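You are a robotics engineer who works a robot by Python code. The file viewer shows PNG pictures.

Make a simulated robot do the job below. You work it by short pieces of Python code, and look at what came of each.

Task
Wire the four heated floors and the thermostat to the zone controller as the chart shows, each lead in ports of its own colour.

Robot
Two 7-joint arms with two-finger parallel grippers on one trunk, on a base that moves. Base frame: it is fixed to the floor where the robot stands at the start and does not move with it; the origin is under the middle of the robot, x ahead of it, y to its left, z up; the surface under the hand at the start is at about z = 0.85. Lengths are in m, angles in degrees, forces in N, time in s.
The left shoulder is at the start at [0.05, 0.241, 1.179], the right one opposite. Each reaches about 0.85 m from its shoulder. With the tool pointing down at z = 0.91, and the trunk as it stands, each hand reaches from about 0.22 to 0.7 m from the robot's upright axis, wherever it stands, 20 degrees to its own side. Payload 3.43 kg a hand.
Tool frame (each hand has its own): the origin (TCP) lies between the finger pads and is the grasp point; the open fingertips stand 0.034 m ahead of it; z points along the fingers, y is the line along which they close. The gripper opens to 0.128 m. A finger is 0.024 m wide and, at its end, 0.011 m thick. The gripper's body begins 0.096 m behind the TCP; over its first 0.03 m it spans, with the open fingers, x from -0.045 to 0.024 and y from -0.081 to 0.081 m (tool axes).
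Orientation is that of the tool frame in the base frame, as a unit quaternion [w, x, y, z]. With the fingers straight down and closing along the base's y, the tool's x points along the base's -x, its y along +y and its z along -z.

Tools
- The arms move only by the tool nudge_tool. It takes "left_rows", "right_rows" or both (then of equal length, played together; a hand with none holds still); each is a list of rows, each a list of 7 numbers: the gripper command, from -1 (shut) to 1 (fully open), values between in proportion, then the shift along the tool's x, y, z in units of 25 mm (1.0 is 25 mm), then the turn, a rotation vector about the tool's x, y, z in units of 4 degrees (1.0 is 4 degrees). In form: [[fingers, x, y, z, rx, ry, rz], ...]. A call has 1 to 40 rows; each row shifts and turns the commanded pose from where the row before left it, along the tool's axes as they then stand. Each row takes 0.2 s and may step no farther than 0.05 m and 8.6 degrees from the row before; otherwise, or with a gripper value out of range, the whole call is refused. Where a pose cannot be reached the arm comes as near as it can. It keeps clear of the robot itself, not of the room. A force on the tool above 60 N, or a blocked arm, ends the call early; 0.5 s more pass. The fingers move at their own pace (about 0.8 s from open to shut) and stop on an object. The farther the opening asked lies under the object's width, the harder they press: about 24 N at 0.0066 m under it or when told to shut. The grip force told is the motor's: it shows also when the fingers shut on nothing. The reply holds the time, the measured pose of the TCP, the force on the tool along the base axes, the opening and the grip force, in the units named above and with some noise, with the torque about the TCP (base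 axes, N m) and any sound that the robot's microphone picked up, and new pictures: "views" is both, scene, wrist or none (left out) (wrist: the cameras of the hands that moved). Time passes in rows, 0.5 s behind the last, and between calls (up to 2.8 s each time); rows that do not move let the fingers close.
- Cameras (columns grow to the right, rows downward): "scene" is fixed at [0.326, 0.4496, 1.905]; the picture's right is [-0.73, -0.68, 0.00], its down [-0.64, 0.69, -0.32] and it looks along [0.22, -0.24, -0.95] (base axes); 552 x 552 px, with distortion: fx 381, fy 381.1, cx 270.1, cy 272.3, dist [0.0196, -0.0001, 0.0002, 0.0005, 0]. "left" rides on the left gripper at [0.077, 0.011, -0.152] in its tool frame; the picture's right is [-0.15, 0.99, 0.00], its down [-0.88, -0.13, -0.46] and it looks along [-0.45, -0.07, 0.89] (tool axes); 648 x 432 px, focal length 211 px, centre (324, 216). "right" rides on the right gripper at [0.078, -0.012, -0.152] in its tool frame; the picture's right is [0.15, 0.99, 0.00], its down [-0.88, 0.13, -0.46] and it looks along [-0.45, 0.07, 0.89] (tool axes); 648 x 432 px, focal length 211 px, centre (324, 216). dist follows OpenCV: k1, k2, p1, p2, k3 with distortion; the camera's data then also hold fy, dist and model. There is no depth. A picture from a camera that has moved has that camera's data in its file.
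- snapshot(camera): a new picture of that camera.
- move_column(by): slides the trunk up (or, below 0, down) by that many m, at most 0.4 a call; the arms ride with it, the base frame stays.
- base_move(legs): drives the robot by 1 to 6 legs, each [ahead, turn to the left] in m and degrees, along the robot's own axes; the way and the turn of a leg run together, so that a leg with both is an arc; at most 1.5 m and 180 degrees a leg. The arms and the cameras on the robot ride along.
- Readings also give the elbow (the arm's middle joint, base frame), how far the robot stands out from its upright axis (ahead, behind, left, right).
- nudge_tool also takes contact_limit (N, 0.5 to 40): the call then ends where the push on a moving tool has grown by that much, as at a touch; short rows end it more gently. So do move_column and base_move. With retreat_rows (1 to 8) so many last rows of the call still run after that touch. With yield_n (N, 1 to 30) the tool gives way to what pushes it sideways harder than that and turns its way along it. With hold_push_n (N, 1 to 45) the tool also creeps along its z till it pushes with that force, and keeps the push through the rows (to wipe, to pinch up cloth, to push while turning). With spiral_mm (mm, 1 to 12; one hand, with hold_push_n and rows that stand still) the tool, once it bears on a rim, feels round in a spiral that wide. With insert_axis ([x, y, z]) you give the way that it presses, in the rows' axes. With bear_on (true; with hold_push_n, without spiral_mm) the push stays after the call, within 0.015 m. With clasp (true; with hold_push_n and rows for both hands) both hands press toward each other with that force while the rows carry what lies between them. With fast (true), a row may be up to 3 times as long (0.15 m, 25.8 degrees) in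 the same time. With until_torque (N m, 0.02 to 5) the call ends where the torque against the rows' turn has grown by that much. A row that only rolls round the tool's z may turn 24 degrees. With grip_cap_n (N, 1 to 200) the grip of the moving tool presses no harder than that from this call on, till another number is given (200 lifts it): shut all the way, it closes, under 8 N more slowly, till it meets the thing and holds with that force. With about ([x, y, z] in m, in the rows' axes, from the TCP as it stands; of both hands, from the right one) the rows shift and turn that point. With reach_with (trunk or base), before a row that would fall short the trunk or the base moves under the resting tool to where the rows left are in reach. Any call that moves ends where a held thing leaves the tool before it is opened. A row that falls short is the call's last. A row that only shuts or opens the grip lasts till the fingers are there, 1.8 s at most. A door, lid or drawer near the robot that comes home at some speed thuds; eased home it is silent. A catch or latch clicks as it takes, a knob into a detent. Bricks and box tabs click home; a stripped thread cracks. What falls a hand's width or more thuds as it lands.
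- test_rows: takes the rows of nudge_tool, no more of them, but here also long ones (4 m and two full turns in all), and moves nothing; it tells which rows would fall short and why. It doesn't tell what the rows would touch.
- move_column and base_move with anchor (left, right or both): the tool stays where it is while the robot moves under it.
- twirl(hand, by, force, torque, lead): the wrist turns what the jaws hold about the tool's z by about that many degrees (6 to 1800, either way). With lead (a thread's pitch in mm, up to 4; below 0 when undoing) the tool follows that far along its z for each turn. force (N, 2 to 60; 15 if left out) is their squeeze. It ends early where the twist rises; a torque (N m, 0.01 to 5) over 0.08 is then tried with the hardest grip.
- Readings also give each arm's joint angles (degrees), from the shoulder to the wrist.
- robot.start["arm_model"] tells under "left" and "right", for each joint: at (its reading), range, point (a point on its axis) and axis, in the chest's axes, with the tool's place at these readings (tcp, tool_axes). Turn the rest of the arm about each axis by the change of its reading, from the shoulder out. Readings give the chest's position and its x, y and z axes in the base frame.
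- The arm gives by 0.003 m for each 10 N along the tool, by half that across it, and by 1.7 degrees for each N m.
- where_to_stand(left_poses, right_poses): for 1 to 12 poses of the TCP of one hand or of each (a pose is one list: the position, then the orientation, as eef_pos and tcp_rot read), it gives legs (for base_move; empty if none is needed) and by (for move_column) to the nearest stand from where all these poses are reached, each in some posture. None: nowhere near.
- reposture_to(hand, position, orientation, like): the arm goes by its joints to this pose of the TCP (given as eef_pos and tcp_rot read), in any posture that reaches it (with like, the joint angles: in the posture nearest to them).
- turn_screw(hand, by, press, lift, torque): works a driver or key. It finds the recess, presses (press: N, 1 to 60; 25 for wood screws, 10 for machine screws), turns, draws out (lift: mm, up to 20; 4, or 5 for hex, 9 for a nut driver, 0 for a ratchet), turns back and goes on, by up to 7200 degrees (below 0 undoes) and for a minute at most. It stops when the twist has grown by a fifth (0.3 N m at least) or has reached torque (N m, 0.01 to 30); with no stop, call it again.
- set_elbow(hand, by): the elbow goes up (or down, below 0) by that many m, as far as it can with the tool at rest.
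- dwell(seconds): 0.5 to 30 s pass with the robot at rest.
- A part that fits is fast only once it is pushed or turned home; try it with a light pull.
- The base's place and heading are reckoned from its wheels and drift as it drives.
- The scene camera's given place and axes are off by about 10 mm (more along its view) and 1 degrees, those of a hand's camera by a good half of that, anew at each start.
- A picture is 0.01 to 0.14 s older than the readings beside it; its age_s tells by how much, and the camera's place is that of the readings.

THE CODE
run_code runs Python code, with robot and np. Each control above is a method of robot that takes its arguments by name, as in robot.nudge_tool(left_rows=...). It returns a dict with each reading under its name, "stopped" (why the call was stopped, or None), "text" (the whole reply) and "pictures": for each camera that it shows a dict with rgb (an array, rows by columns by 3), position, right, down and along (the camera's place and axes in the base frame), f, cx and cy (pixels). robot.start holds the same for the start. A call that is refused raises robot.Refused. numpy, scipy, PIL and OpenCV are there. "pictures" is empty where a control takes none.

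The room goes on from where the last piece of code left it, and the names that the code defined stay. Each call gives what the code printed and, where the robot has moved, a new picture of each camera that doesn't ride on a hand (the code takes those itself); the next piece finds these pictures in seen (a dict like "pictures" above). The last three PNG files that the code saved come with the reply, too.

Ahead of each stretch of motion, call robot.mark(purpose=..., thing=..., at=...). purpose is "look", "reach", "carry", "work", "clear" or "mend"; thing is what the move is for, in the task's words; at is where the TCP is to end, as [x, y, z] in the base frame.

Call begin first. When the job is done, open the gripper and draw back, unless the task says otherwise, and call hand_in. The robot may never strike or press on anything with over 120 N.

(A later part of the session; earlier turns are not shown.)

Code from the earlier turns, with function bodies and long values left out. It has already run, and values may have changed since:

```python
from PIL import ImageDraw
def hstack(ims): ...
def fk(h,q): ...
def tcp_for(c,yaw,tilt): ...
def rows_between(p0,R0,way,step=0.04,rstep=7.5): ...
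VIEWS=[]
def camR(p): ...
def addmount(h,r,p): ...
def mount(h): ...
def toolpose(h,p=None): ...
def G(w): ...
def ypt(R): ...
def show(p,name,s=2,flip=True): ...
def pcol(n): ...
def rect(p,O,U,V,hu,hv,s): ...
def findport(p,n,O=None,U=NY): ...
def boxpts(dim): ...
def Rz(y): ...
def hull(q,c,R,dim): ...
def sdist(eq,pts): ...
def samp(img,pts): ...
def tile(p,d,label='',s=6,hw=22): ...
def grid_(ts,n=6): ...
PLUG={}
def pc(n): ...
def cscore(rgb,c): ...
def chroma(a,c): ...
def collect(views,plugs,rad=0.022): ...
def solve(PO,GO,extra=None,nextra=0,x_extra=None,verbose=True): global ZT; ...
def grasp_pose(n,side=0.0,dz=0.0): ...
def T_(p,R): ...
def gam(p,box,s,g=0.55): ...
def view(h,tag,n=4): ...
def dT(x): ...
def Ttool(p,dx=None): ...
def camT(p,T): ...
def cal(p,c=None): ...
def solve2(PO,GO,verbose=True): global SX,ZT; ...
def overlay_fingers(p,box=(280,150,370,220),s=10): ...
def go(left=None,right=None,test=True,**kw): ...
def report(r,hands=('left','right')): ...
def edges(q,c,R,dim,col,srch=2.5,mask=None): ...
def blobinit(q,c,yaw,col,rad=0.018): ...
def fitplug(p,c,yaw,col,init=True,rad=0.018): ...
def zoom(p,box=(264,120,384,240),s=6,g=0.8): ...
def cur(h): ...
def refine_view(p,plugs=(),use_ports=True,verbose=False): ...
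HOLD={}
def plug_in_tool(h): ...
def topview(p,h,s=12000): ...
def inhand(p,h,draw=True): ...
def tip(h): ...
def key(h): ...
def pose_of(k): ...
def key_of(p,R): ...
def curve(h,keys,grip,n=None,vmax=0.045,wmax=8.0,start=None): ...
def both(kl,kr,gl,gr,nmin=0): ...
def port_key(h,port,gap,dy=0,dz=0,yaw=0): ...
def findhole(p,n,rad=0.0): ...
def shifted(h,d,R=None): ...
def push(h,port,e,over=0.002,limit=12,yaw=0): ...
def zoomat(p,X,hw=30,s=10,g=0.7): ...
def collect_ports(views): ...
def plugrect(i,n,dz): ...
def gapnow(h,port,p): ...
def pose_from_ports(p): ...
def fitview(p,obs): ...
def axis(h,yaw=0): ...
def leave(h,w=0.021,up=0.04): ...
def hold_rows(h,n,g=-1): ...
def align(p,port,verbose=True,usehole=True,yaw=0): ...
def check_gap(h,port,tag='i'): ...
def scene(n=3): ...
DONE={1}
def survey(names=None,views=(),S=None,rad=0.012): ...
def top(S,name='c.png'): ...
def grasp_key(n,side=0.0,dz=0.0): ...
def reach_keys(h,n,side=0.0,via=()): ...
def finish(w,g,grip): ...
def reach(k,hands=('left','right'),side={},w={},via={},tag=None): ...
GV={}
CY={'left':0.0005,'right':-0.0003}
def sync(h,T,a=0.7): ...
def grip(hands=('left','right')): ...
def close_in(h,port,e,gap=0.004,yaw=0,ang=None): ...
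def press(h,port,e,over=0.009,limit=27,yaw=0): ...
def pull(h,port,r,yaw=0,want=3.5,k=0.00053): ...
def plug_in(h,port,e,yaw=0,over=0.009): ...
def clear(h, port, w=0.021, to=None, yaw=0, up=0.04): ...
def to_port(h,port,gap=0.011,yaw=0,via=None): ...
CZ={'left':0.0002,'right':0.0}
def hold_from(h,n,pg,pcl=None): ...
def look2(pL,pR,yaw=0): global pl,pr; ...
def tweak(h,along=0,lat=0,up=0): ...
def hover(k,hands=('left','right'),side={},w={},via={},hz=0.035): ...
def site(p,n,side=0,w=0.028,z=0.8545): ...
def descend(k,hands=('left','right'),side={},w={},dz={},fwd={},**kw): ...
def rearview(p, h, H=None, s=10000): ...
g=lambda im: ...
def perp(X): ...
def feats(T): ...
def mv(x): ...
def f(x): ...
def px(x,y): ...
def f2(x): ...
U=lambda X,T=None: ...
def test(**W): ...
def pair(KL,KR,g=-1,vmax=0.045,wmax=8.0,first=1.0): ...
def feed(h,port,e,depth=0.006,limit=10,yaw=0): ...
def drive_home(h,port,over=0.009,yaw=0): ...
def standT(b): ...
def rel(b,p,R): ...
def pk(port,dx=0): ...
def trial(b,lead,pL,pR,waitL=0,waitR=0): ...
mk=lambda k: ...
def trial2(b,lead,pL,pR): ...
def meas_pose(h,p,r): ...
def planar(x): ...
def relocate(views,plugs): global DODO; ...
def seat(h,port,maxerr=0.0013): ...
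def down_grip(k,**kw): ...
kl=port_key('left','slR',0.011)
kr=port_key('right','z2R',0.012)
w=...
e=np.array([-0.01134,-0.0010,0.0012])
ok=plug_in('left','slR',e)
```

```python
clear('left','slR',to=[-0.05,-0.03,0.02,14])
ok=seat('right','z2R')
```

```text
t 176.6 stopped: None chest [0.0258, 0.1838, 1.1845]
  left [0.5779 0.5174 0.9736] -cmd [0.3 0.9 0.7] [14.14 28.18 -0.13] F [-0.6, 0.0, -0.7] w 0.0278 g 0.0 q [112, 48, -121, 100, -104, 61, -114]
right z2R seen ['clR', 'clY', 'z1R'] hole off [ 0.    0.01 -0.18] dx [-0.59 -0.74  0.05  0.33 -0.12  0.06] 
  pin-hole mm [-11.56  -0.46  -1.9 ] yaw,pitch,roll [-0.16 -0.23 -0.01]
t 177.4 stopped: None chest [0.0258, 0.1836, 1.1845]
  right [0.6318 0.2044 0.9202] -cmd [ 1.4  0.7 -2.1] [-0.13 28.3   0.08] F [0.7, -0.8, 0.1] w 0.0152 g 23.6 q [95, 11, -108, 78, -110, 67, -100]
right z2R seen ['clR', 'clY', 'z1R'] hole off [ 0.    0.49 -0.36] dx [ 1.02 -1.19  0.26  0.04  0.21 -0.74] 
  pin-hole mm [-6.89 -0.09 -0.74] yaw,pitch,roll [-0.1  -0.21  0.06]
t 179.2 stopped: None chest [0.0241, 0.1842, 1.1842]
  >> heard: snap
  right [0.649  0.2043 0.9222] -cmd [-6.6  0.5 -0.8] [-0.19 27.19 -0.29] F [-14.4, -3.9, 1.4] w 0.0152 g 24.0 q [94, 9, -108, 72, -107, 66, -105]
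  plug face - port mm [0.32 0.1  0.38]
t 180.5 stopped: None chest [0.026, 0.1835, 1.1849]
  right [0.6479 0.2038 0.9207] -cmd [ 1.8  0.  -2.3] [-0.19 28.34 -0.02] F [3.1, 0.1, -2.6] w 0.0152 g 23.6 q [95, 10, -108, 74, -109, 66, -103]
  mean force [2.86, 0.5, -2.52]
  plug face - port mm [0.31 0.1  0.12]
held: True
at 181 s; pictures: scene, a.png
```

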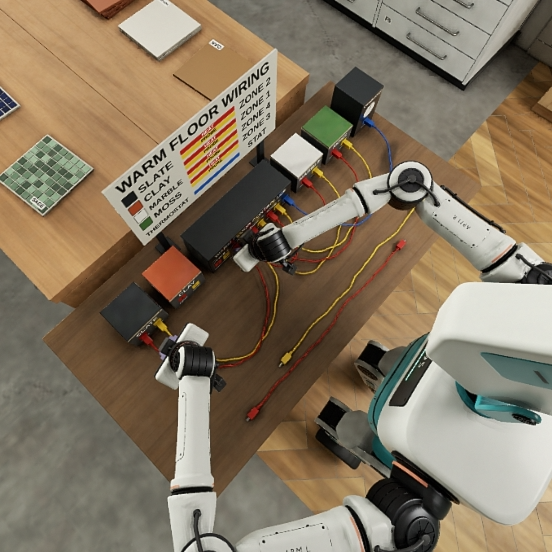

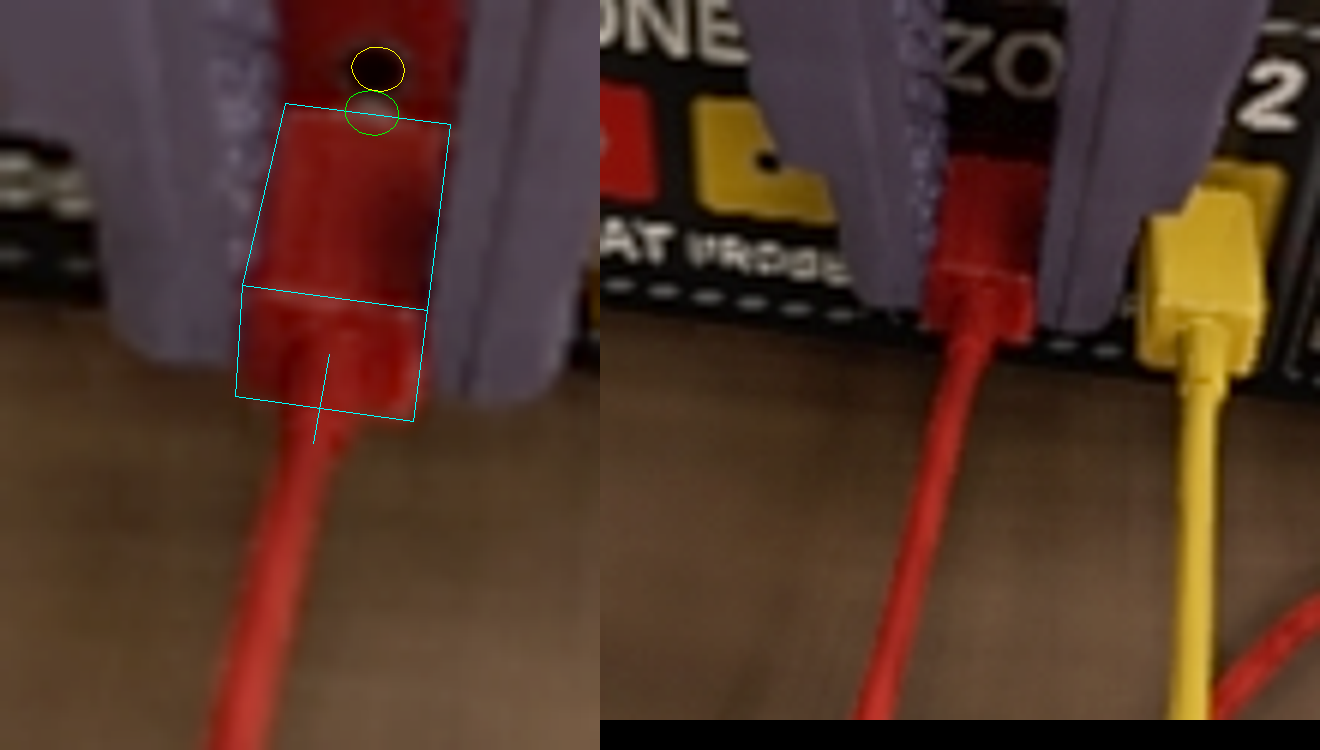

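```python
DONE.add(6)
clear('right','z2R',to=[-0.05,-0.05,0.025,-14])
S,out=survey()
top(S).save('a.png') if hasattr(top(S),'save') else None
print({n:(PLUG[n]['xy'].round(4),round(PLUG[n]['yaw'],1)) for n in ['7L','7R','8L','8R']})
print(key('left'),key('right'))
```

```text
t 182.4 stopped: None chest [0.0247, 0.1839, 1.1848]
  right [0.5795 0.1569 0.983 ] -cmd [ 0.9 -0.8 -0.3] [-14.01  28.18  -0.08] F [1.1, -0.6, 1.0] w 0.0276 g 0.0 q [104, 18, -106, 95, -106, 80, -82]
7L | scene [0.4 0.5] -0deg rms 0.19 cov 0.67
7R | scene [ 0.1 -2.9] -1deg rms 0.30 cov 0.66
8L | scene [-0.1 -0.5] 1deg rms 0.27 cov 0.70
8R | scene [ 0.5 -1.3] -1deg rms 0.18 cov 0.65
{'7L': (array([0.3667, 0.3372]), np.float64(95.0)), '7R': (array([ 0.3802, -0.2962]), np.float64(-92.7)), '8L': (array([0.3367, 0.4938]), np.float64(90.2)), '8R': (array([ 0.3382, -0.138 ]), np.float64(-91.9))}
[ 0.5933  0.5209  0.9433 14.0869 28.1052] [  0.5947   0.1533   0.9531 -14.0068  28.106 ]
at 182 s; pictures: scene, c.png
```

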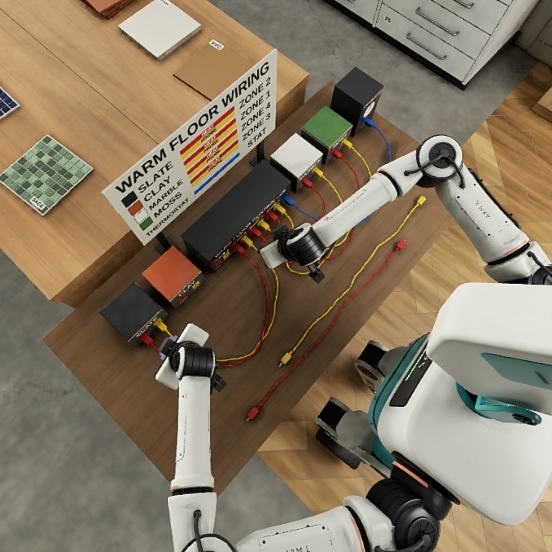

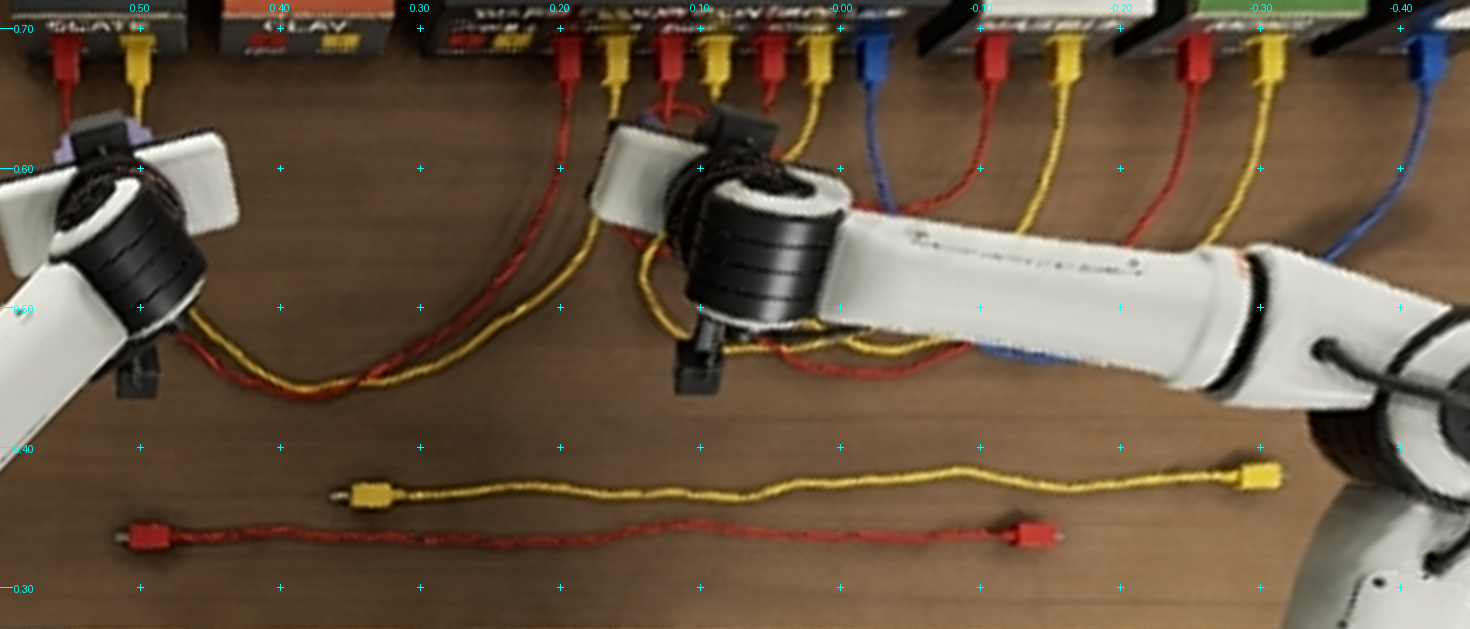

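```python
hover(7,via={'left':[[0.48,0.43,0.965,52]],'right':[[0.49,-0.06,0.975,-52]]},w={'left':0.024,'right':0.028})
```

```text
t 186.3 stopped: None chest [0.0243, 0.1836, 1.1855]
  left [0.3678 0.3212 0.9233] -cmd [-0.4  1.4  1.6] [94.71 28.03  0.05] F [-0.1, 0.1, -0.8] w 0.0237 g 0.2 q [105, 8, -115, 106, -79, 92, 3]
  right [ 0.3805 -0.2778  0.9228] -cmd [-0.5  0.9  1. ] [-92.9   28.26   0.04] F [-0.1, -0.6, 0.3] w 0.0276 g 0.1 q [107, 87, -119, 124, -116, 100, -44]
7L | scene - | left [-0.9 -0.7] 0deg rms 0.38 cov 0.67
7R | scene [-1.7 -0.6] 7deg rms 0.43 cov 0.66 | right [-1.6 -0.3] 3deg rms 0.27 cov 0.67
at 186 s; pictures: scene, a.png
```

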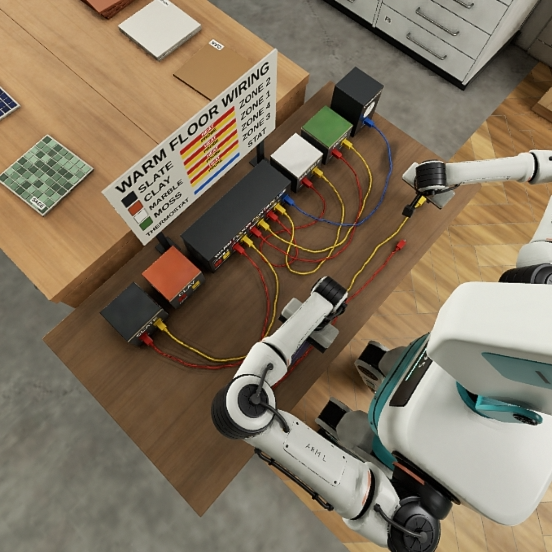

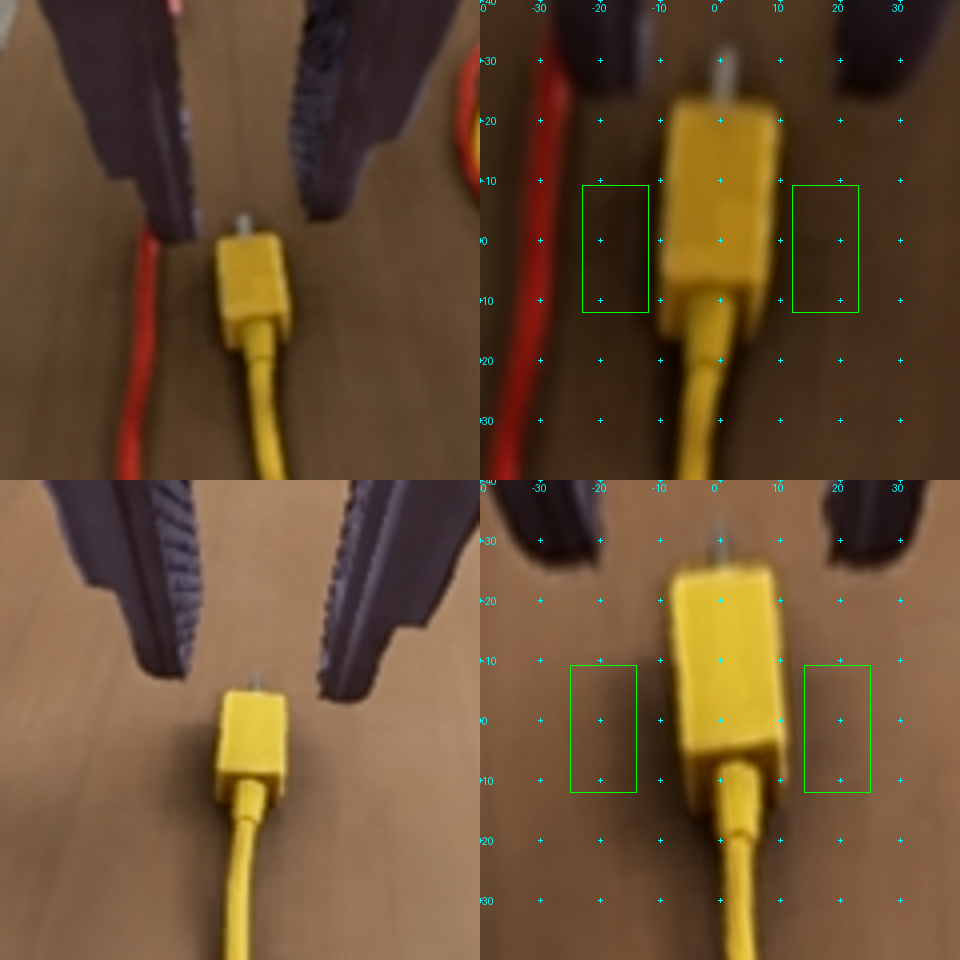

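```python
PLUG['7L']['xy']=PLUG['7L']['xy']+np.array([-0.0007,-0.0007]); PLUG['7L']['yaw']-=2.5
PLUG['7R']['xy']=PLUG['7R']['xy']+np.array([-0.0015,-0.0003]); PLUG['7R']['yaw']+=3
down_grip(7,w={'left':0.024,'right':0.028})
print(HOLD['left']['c'],HOLD['right']['c'],key('left'),key('right'))
```

```text
t 188.2 stopped: None chest [0.0244, 0.1835, 1.1855]
  left [0.3664 0.32   0.8882] -cmd [-0.3  0.9  1.5] [92.73 27.88 -0.08] F [0.4, -0.7, 0.4] w 0.0237 g 0.1 q [102, 6, -118, 106, -84, 89, 3]
  right [ 0.3781 -0.2792  0.8858] -cmd [-0.6 -0.2 -0.9] [-89.67  27.74  -0.19] F [-0.1, 0.3, -0.3] w 0.0276 g 0.0 q [102, 87, -121, 124, -120, 93, -45]
left 7L seen-model (array([-0.9, -0.5,  0. ]), 0.42, 0.64) in tool [-2.03 -0.53 33.04] tilt 27.87
right 7R seen-model (array([-0.2,  0.9,  0. ]), 0.31, 0.64) in tool [-2.58  0.57 31.42] tilt 27.74
t 189.1 stopped: None chest [0.0243, 0.1835, 1.1855]
  left [0.3663 0.32   0.8881] -cmd [-0.4  0.9  1.4] [92.73 27.87 -0.08] F [1.1, -1.0, 0.6] w 0.015 g 24.0 q [102, 6, -118, 106, -84, 89, 3]
  right [ 0.3781 -0.2792  0.8858] -cmd [-0.6 -0.2 -1. ] [-89.67  27.74  -0.19] F [-0.2, 0.4, -0.8] w 0.0148 g 23.9 q [102, 87, -121, 124, -120, 93, -45]
[-0.0018  0.0004  0.0336] [-0.0026 -0.0003  0.0314] [ 0.3656  0.3351  0.8572 92.6384 27.9112] [  0.3783  -0.295    0.856  -89.6783  27.8161]
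at 189 s; pictures: scene, a.png
```

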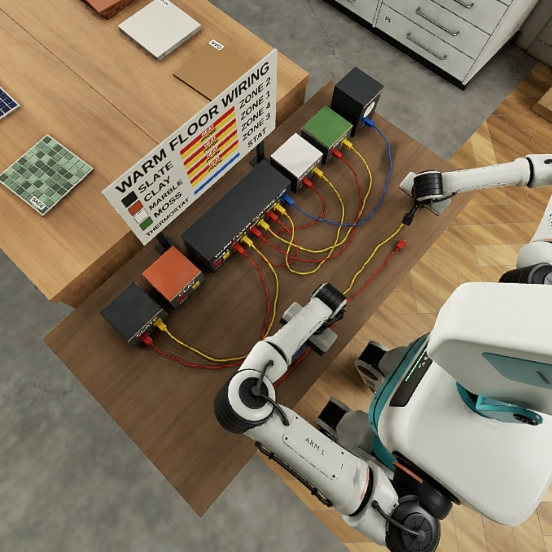

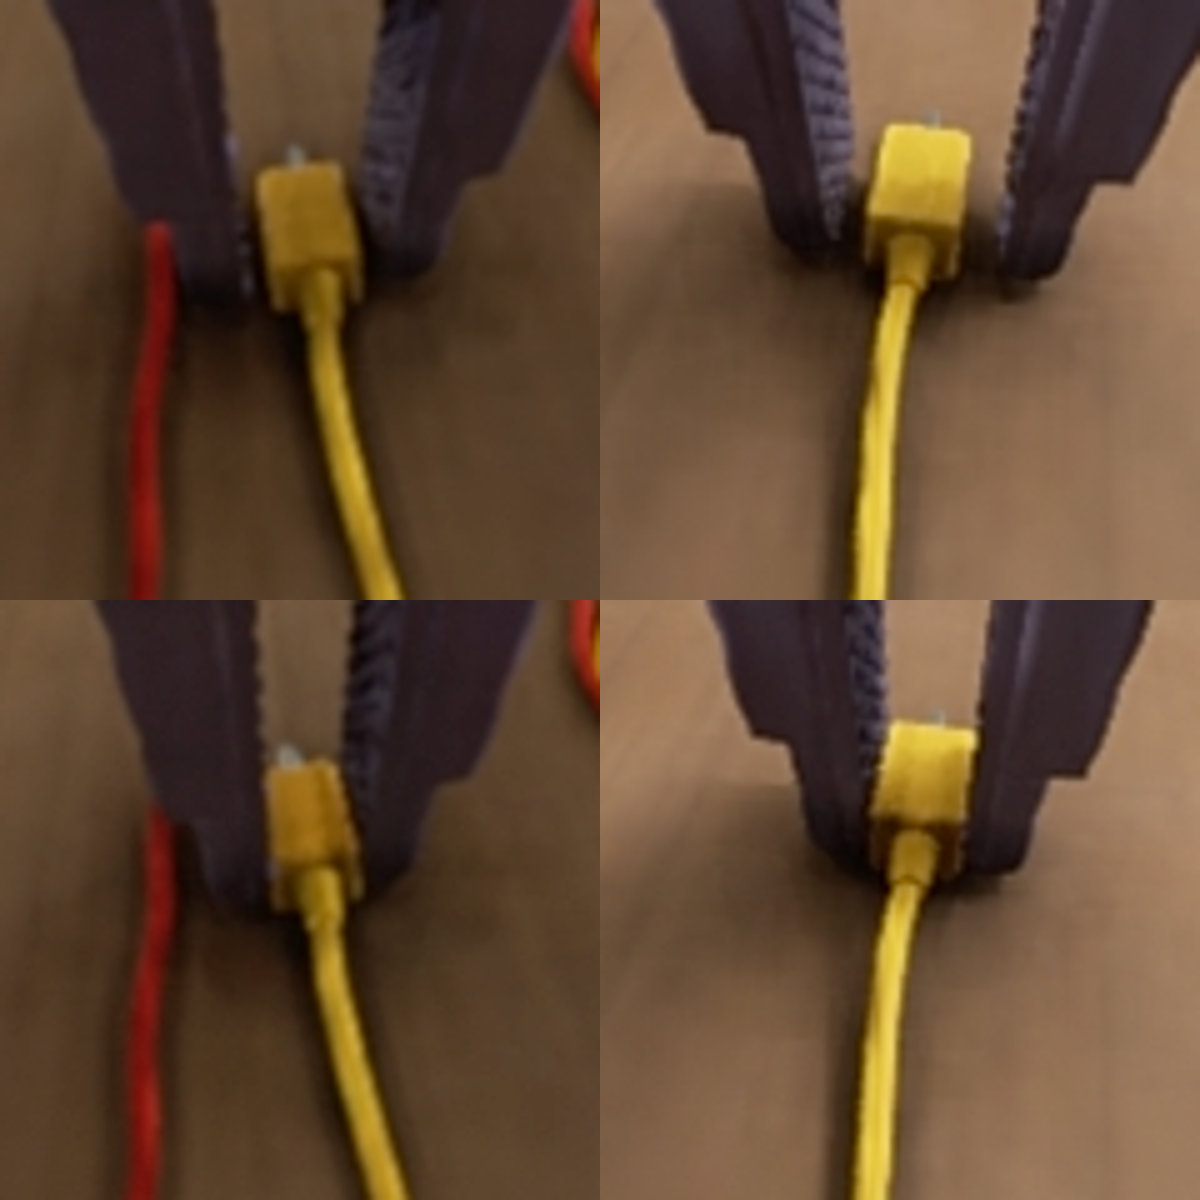

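```python
kl=port_key('left','clY',0.011); kr=port_key('right','z1Y',0.03,dy=-0.10,dz=0.05)
print(kl,kr)
KL=[[0.3665,0.329,0.867,92],[0.388,0.327,0.892,82],[0.49,0.34,0.915,46],[0.595,0.355,0.915,14],kl+[-.012,0,.01,2,0],kl]
KR=[[0.379,-0.282,0.869,-89],[0.403,-0.215,0.90,-78],[0.495,-0.05,0.945,-47],[0.585,0.085,0.955,-14],kr+[-.01,-0.012,.005,-2,0],kr]
w=pair(KL,KR)
robot.mark(purpose='carry',thing='yellow lead to the CLAY PROBE port and ZONE 1 PROBE port',at=pose_of(kl)[0].round(3).tolist())
go(**w)
pl=view('left','p'); eL,_,I1=align(pl,'clY',usehole=False)
pr=view('right','p'); eR,_,I2=align(pr,'z1Y',usehole=False)
hstack([I1,I2]).save('a.png'); show(pl,'b.png'); show(pr,'c.png')
```

```text
[ 0.64    0.3596  0.8899 -0.     27.8731] [ 0.6216  0.1413  0.9375 -0.     27.7373]
rows 17 plug spacing [0.63  0.622 0.61  0.587 0.553 0.521 0.488 0.456 0.424 0.393 0.363 0.335 0.309 0.285 0.265 0.248 0.234 0.224]
t 193.0 stopped: None chest [0.024, 0.1848, 1.1781]
  left [0.6248 0.3593 0.9194] -cmd [ 0.7 -0.3 -0.5] [ 0.13 27.78 -0.2 ] F [-0.4, -0.1, -0.3] w 0.015 g 24.1 q [103, 25, -118, 87, -103, 54, -115]
  right [0.6047 0.142  0.9671] -cmd [-1.1  0.8 -0.5] [-0.01 27.75 -0.14] F [-0.6, 0.3, -0.1] w 0.0148 g 24.3 q [101, 24, -105, 94, -108, 73, -101]
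left clY seen ['clR', 'z1R', 'z1Y'] hole off [0.   1.1  0.16] dx [ 0.21 -0.18  0.14  0.02  0.08 -0.01] 
  pin-hole mm [-9.72 -0.47 -0.78] yaw,pitch,roll [ 0.13  0.1  -0.2 ]
right z1Y seen ['clY', 'z1R'] hole off [ 0.   -0.3  -0.13] dx [ 0.22  0.03  0.4   0.6   0.16 -0.2 ] 
  pin-hole mm [-30.32 -99.31  49.05] yaw,pitch,roll [-0.02 -0.   -0.18]
at 193 s; pictures: scene, a.png, b.png, c.png
```

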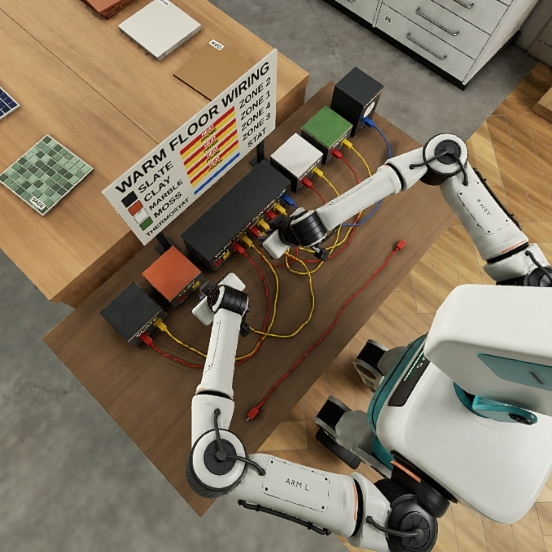

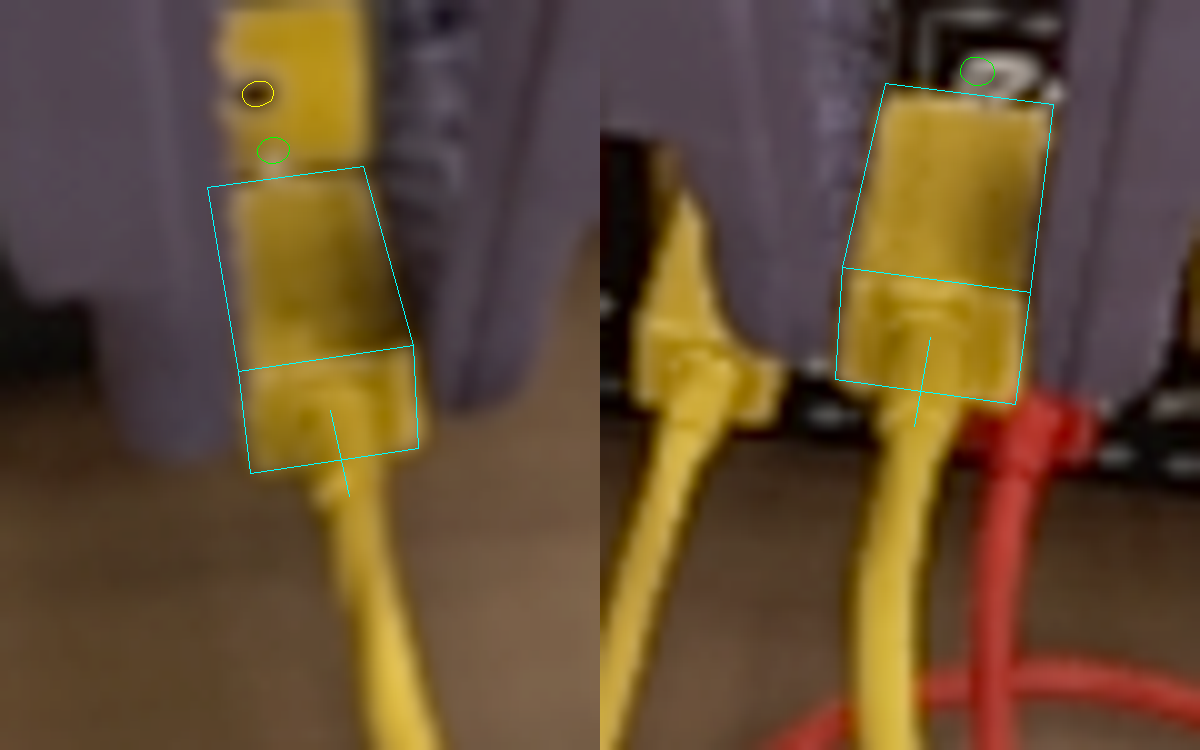

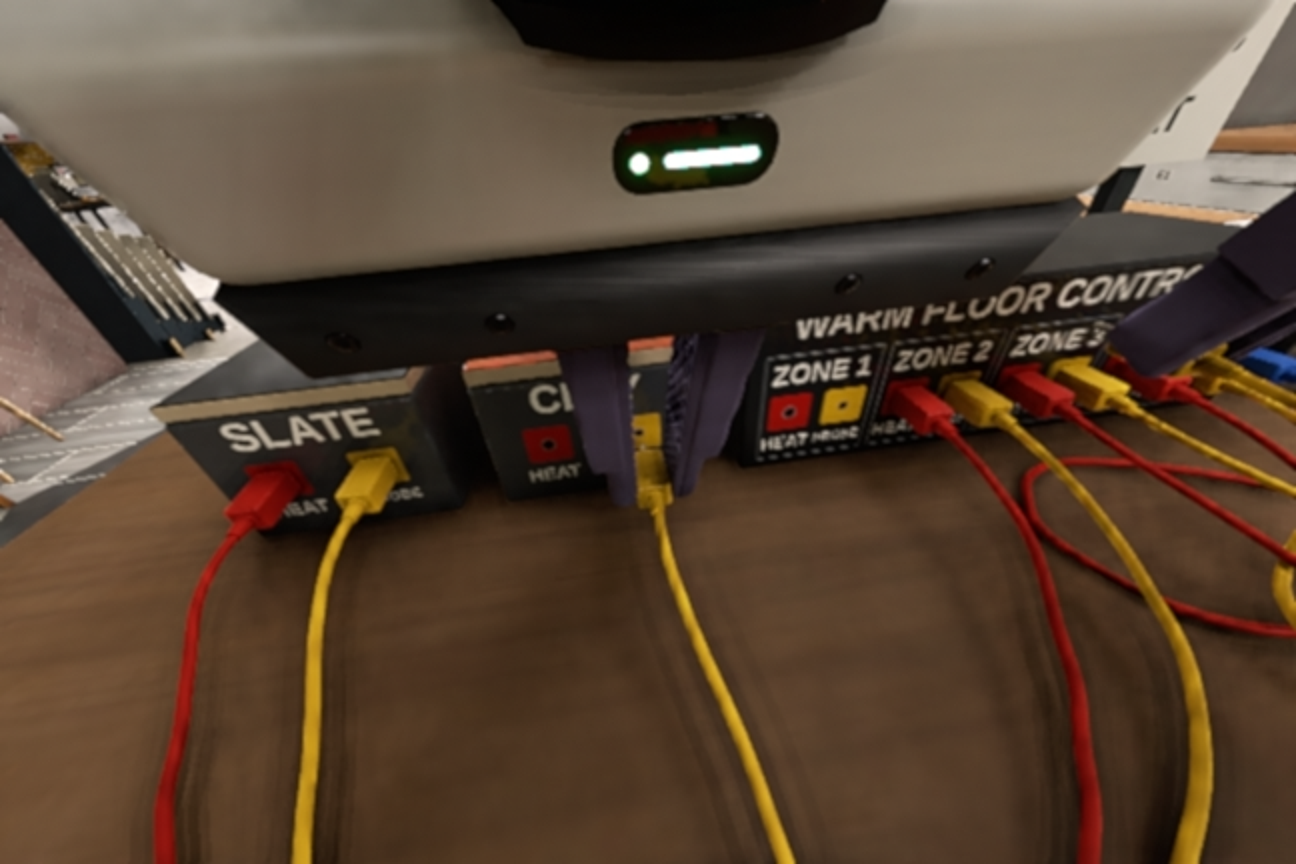

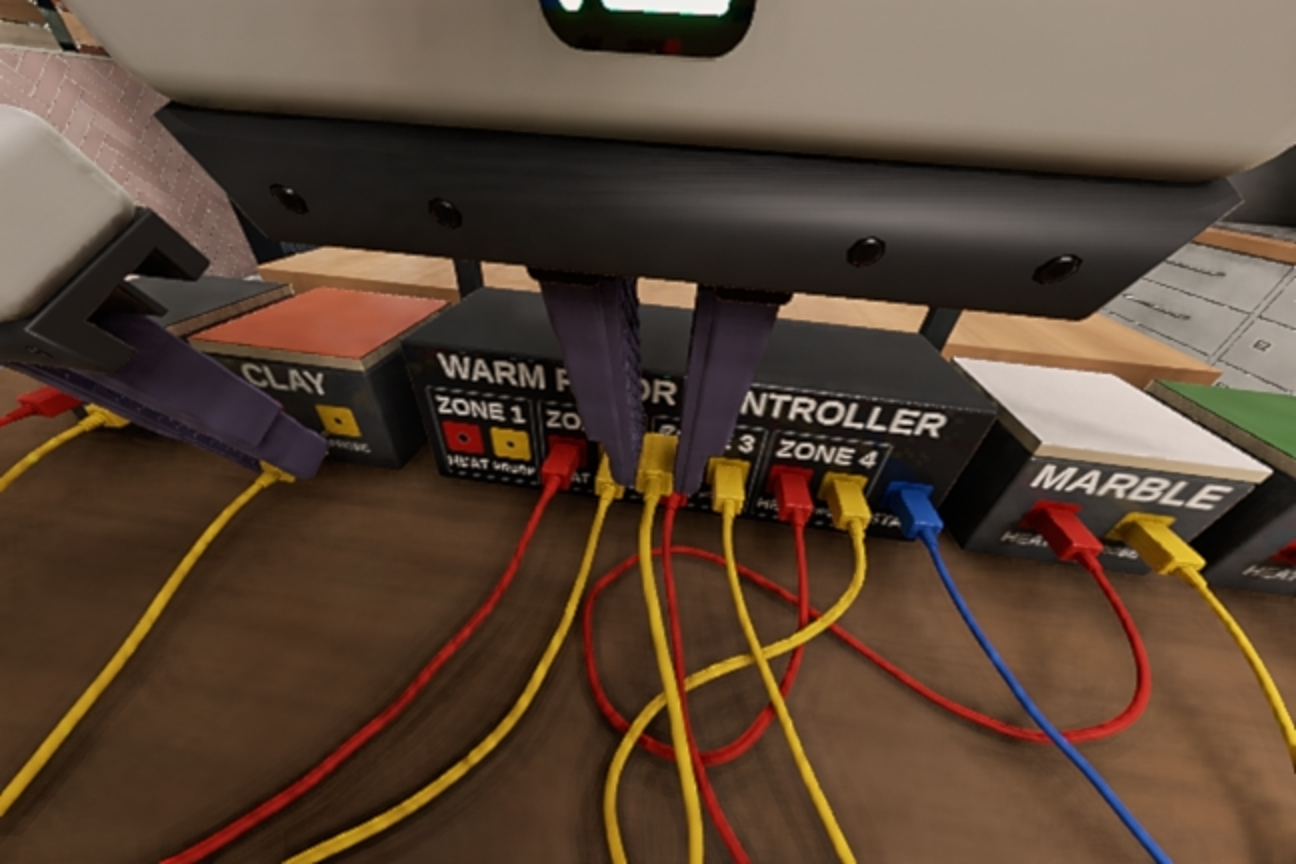

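```python
ok=plug_in('left','clY',eL+np.array([0,-0.0002,0])); print('held',ok)
zoom(VIEWS[-1]).save('a.png')
```

```text
t 195.1 stopped: None chest [0.023, 0.1839, 1.1764]
  >> heard: snap
  left [0.6494 0.3606 0.9215] -cmd [-6.7  0.3  0.8] [ 0.25 26.78  0.03] F [-15.4, 2.1, 3.8] w 0.015 g 24.1 q [101, 21, -116, 78, -99, 55, -122]
  plug face - port mm [0.56 0.31 0.28]
t 196.6 stopped: None chest [0.0252, 0.1842, 1.1803]
  left [0.6483 0.3601 0.9202] -cmd [ 2.2 -0.2 -0.5] [ 0.12 28.11  0.03] F [4.3, -0.1, -1.4] w 0.015 g 23.5 q [102, 22, -118, 80, -101, 53, -119]
  mean force [4.15, 0.49, -1.16]
  plug face - port mm [0.47 0.28 0.16]
held True
at 197 s; pictures: scene, a.png
```

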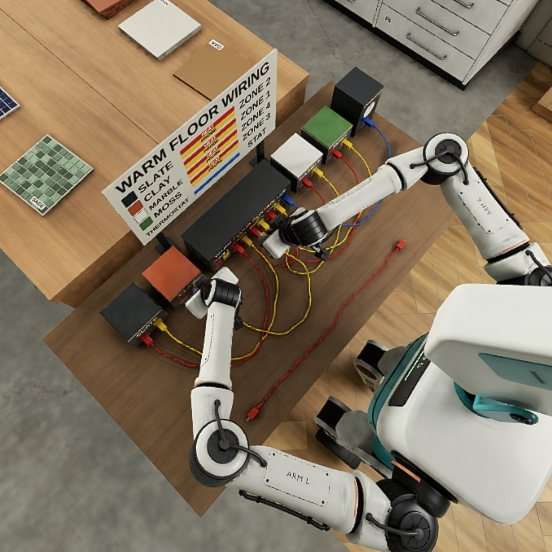

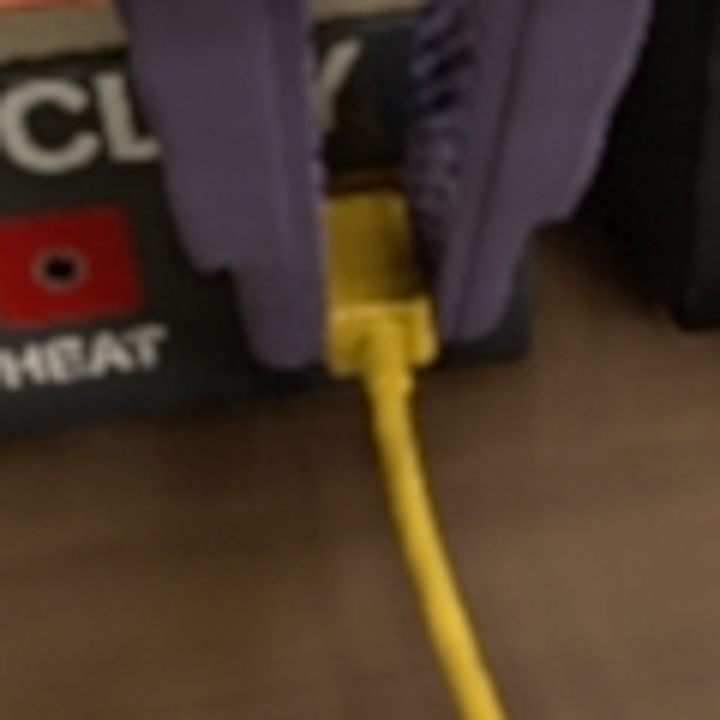

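```python
clear('left','clY',to=[-0.06,0.13,0.04,12])
eR=to_port('right','z1Y',via=[[0.629,0.218,0.932,0,HOLD['right']['tilt']],[0.636,0.2405,0.906,0,HOLD['right']['tilt']]])
```

```text
t 198.7 stopped: None chest [0.0248, 0.1836, 1.1787]
  left [0.5691 0.4876 0.9962] -cmd [0.2 0.6 0.2] [12.   27.97  0.02] F [0.8, -0.3, 0.2] w 0.0285 g 0.0 q [116, 46, -120, 103, -101, 63, -113]
t 199.9 stopped: None chest [0.0247, 0.1839, 1.1787]
  right [0.6241 0.2407 0.9164] -cmd [-0.7 -0.6 -1.2] [-0.02 27.69 -0.1 ] F [-0.8, -0.2, 0.2] w 0.0148 g 24.1 q [94, 5, -106, 73, -110, 70, -100]
right z1Y seen ['clR'] hole off [ 0.    0.16 -0.02] dx [ 0.07  0.03 -0.26 -0.2  -0.03 -0.11] 
  pin-hole mm [-11.12  -0.65  -1.09] yaw,pitch,roll [-0.01  0.05 -0.09]
at 200 s; pictures: scene, a.png, b.png
```

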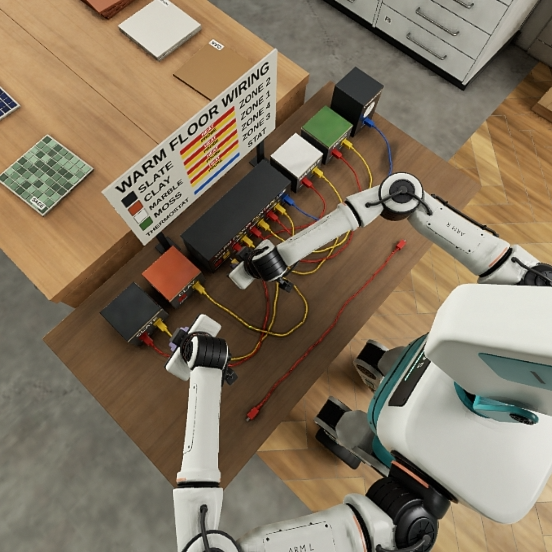

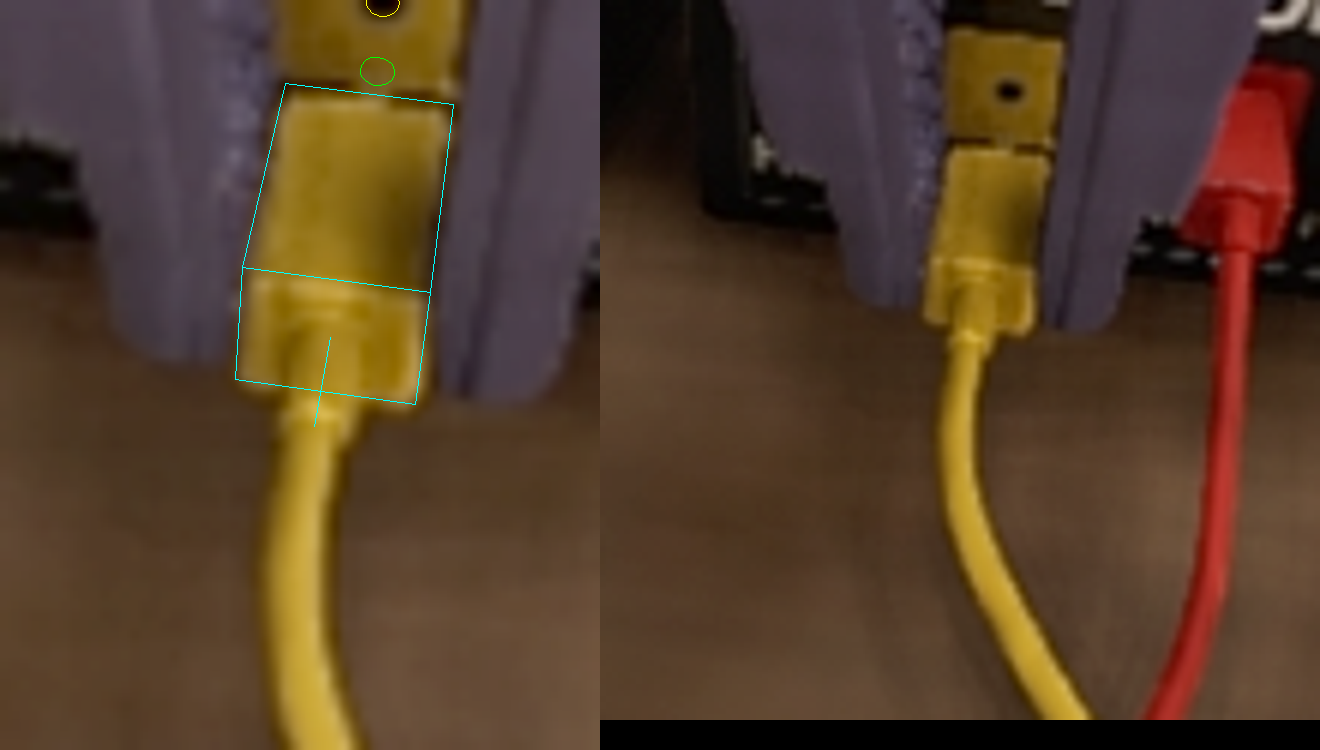

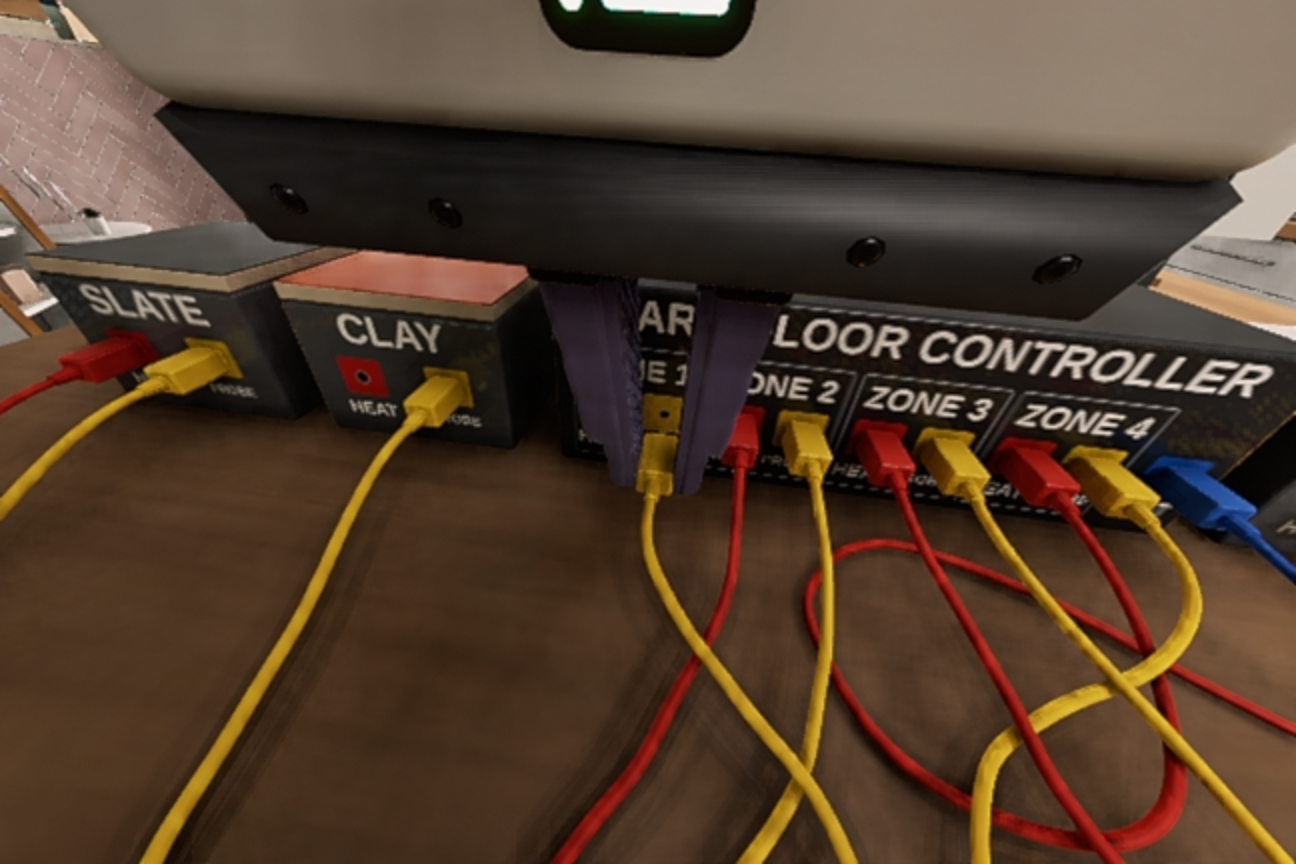

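```python
box=(294,150,354,225)
A=zoom(HOLD['right']['pic'],box,10,0.7); B=zoom(VIEWS[-1],box,10,0.7); C=zoom(GV['right'],box,10,0.7)
for I in (A,B,C):
    D=ImageDraw.Draw(I)
    for y in range(0,750,50): D.line([(0,y),(600,y)],fill=(0,255,255) if y%100==0 else (0,120,120))
hstack([C,A,B]).save('a.png')
print(CZ,CY,HOLD['right']['c'])
```

```text
{'left': -0.0006, 'right': 0.0} {'left': 0.0004, 'right': -0.0003} [-0.0026 -0.0003  0.0314]
at 200 s; pictures: a.png
```

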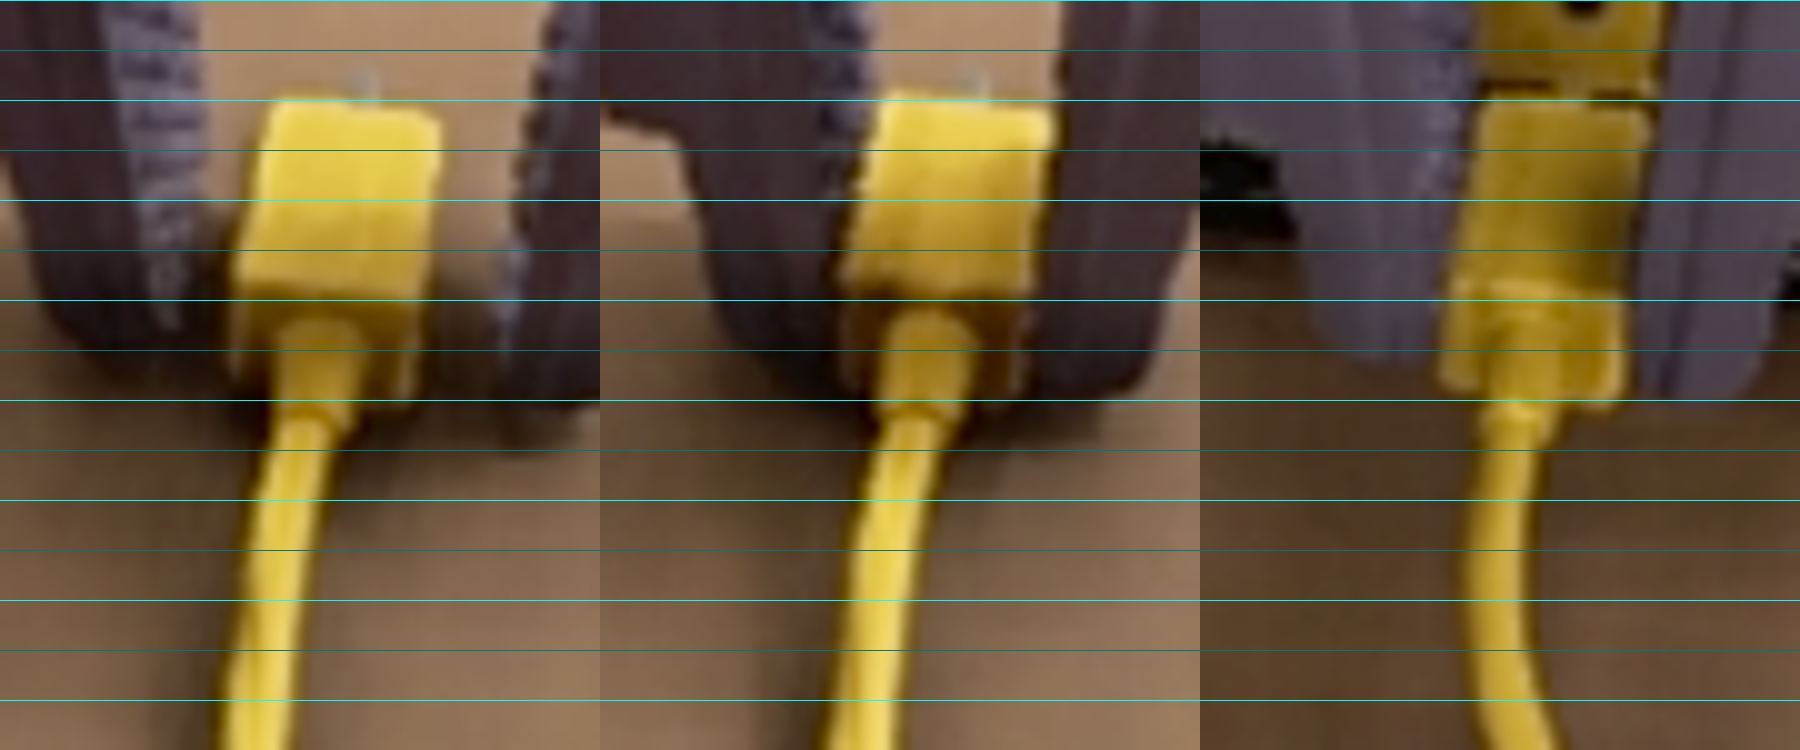

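```python
tweak('right',-0.6,0,-0.3)
p=view('right','p'); eR,_,I=align(p,'z1Y')
ok=plug_in('right','z1Y',eR); print('held',ok)
hstack([I,zoom(VIEWS[-1])]).save('a.png')
```

```text
right z1Y seen ['clR'] hole off [ 0.    0.18 -0.01] dx [ 0.08  0.01 -0.27 -0.22 -0.03 -0.1 ] 
  pin-hole mm [-11.74  -0.66  -1.38] yaw,pitch,roll [-0.01  0.05 -0.09]
t 202.0 stopped: None chest [0.0229, 0.1839, 1.1783]
  >> heard: snap
  right [0.6498 0.2421 0.9185] -cmd [-9.   0.2 -0.5] [-0.22 26.75 -0.41] F [-16.3, -4.4, 2.7] w 0.0148 g 23.7 q [92, 2, -104, 63, -107, 69, -108]
  plug face - port mm [0.32 0.72 0.16]
t 203.3 stopped: None chest [0.0259, 0.1834, 1.1777]
  right [0.6484 0.2418 0.9185] -cmd [ 0.1 -0.1 -0.5] [-0.13 28.05 -0.03] F [4.7, -1.1, -0.1] w 0.0148 g 23.7 q [93, 3, -105, 66, -109, 68, -105]
  mean force [3.91, -0.87, -0.53]
  plug face - port mm [-0.33  0.09  0.23]
held True
at 203 s; pictures: scene, a.png
```

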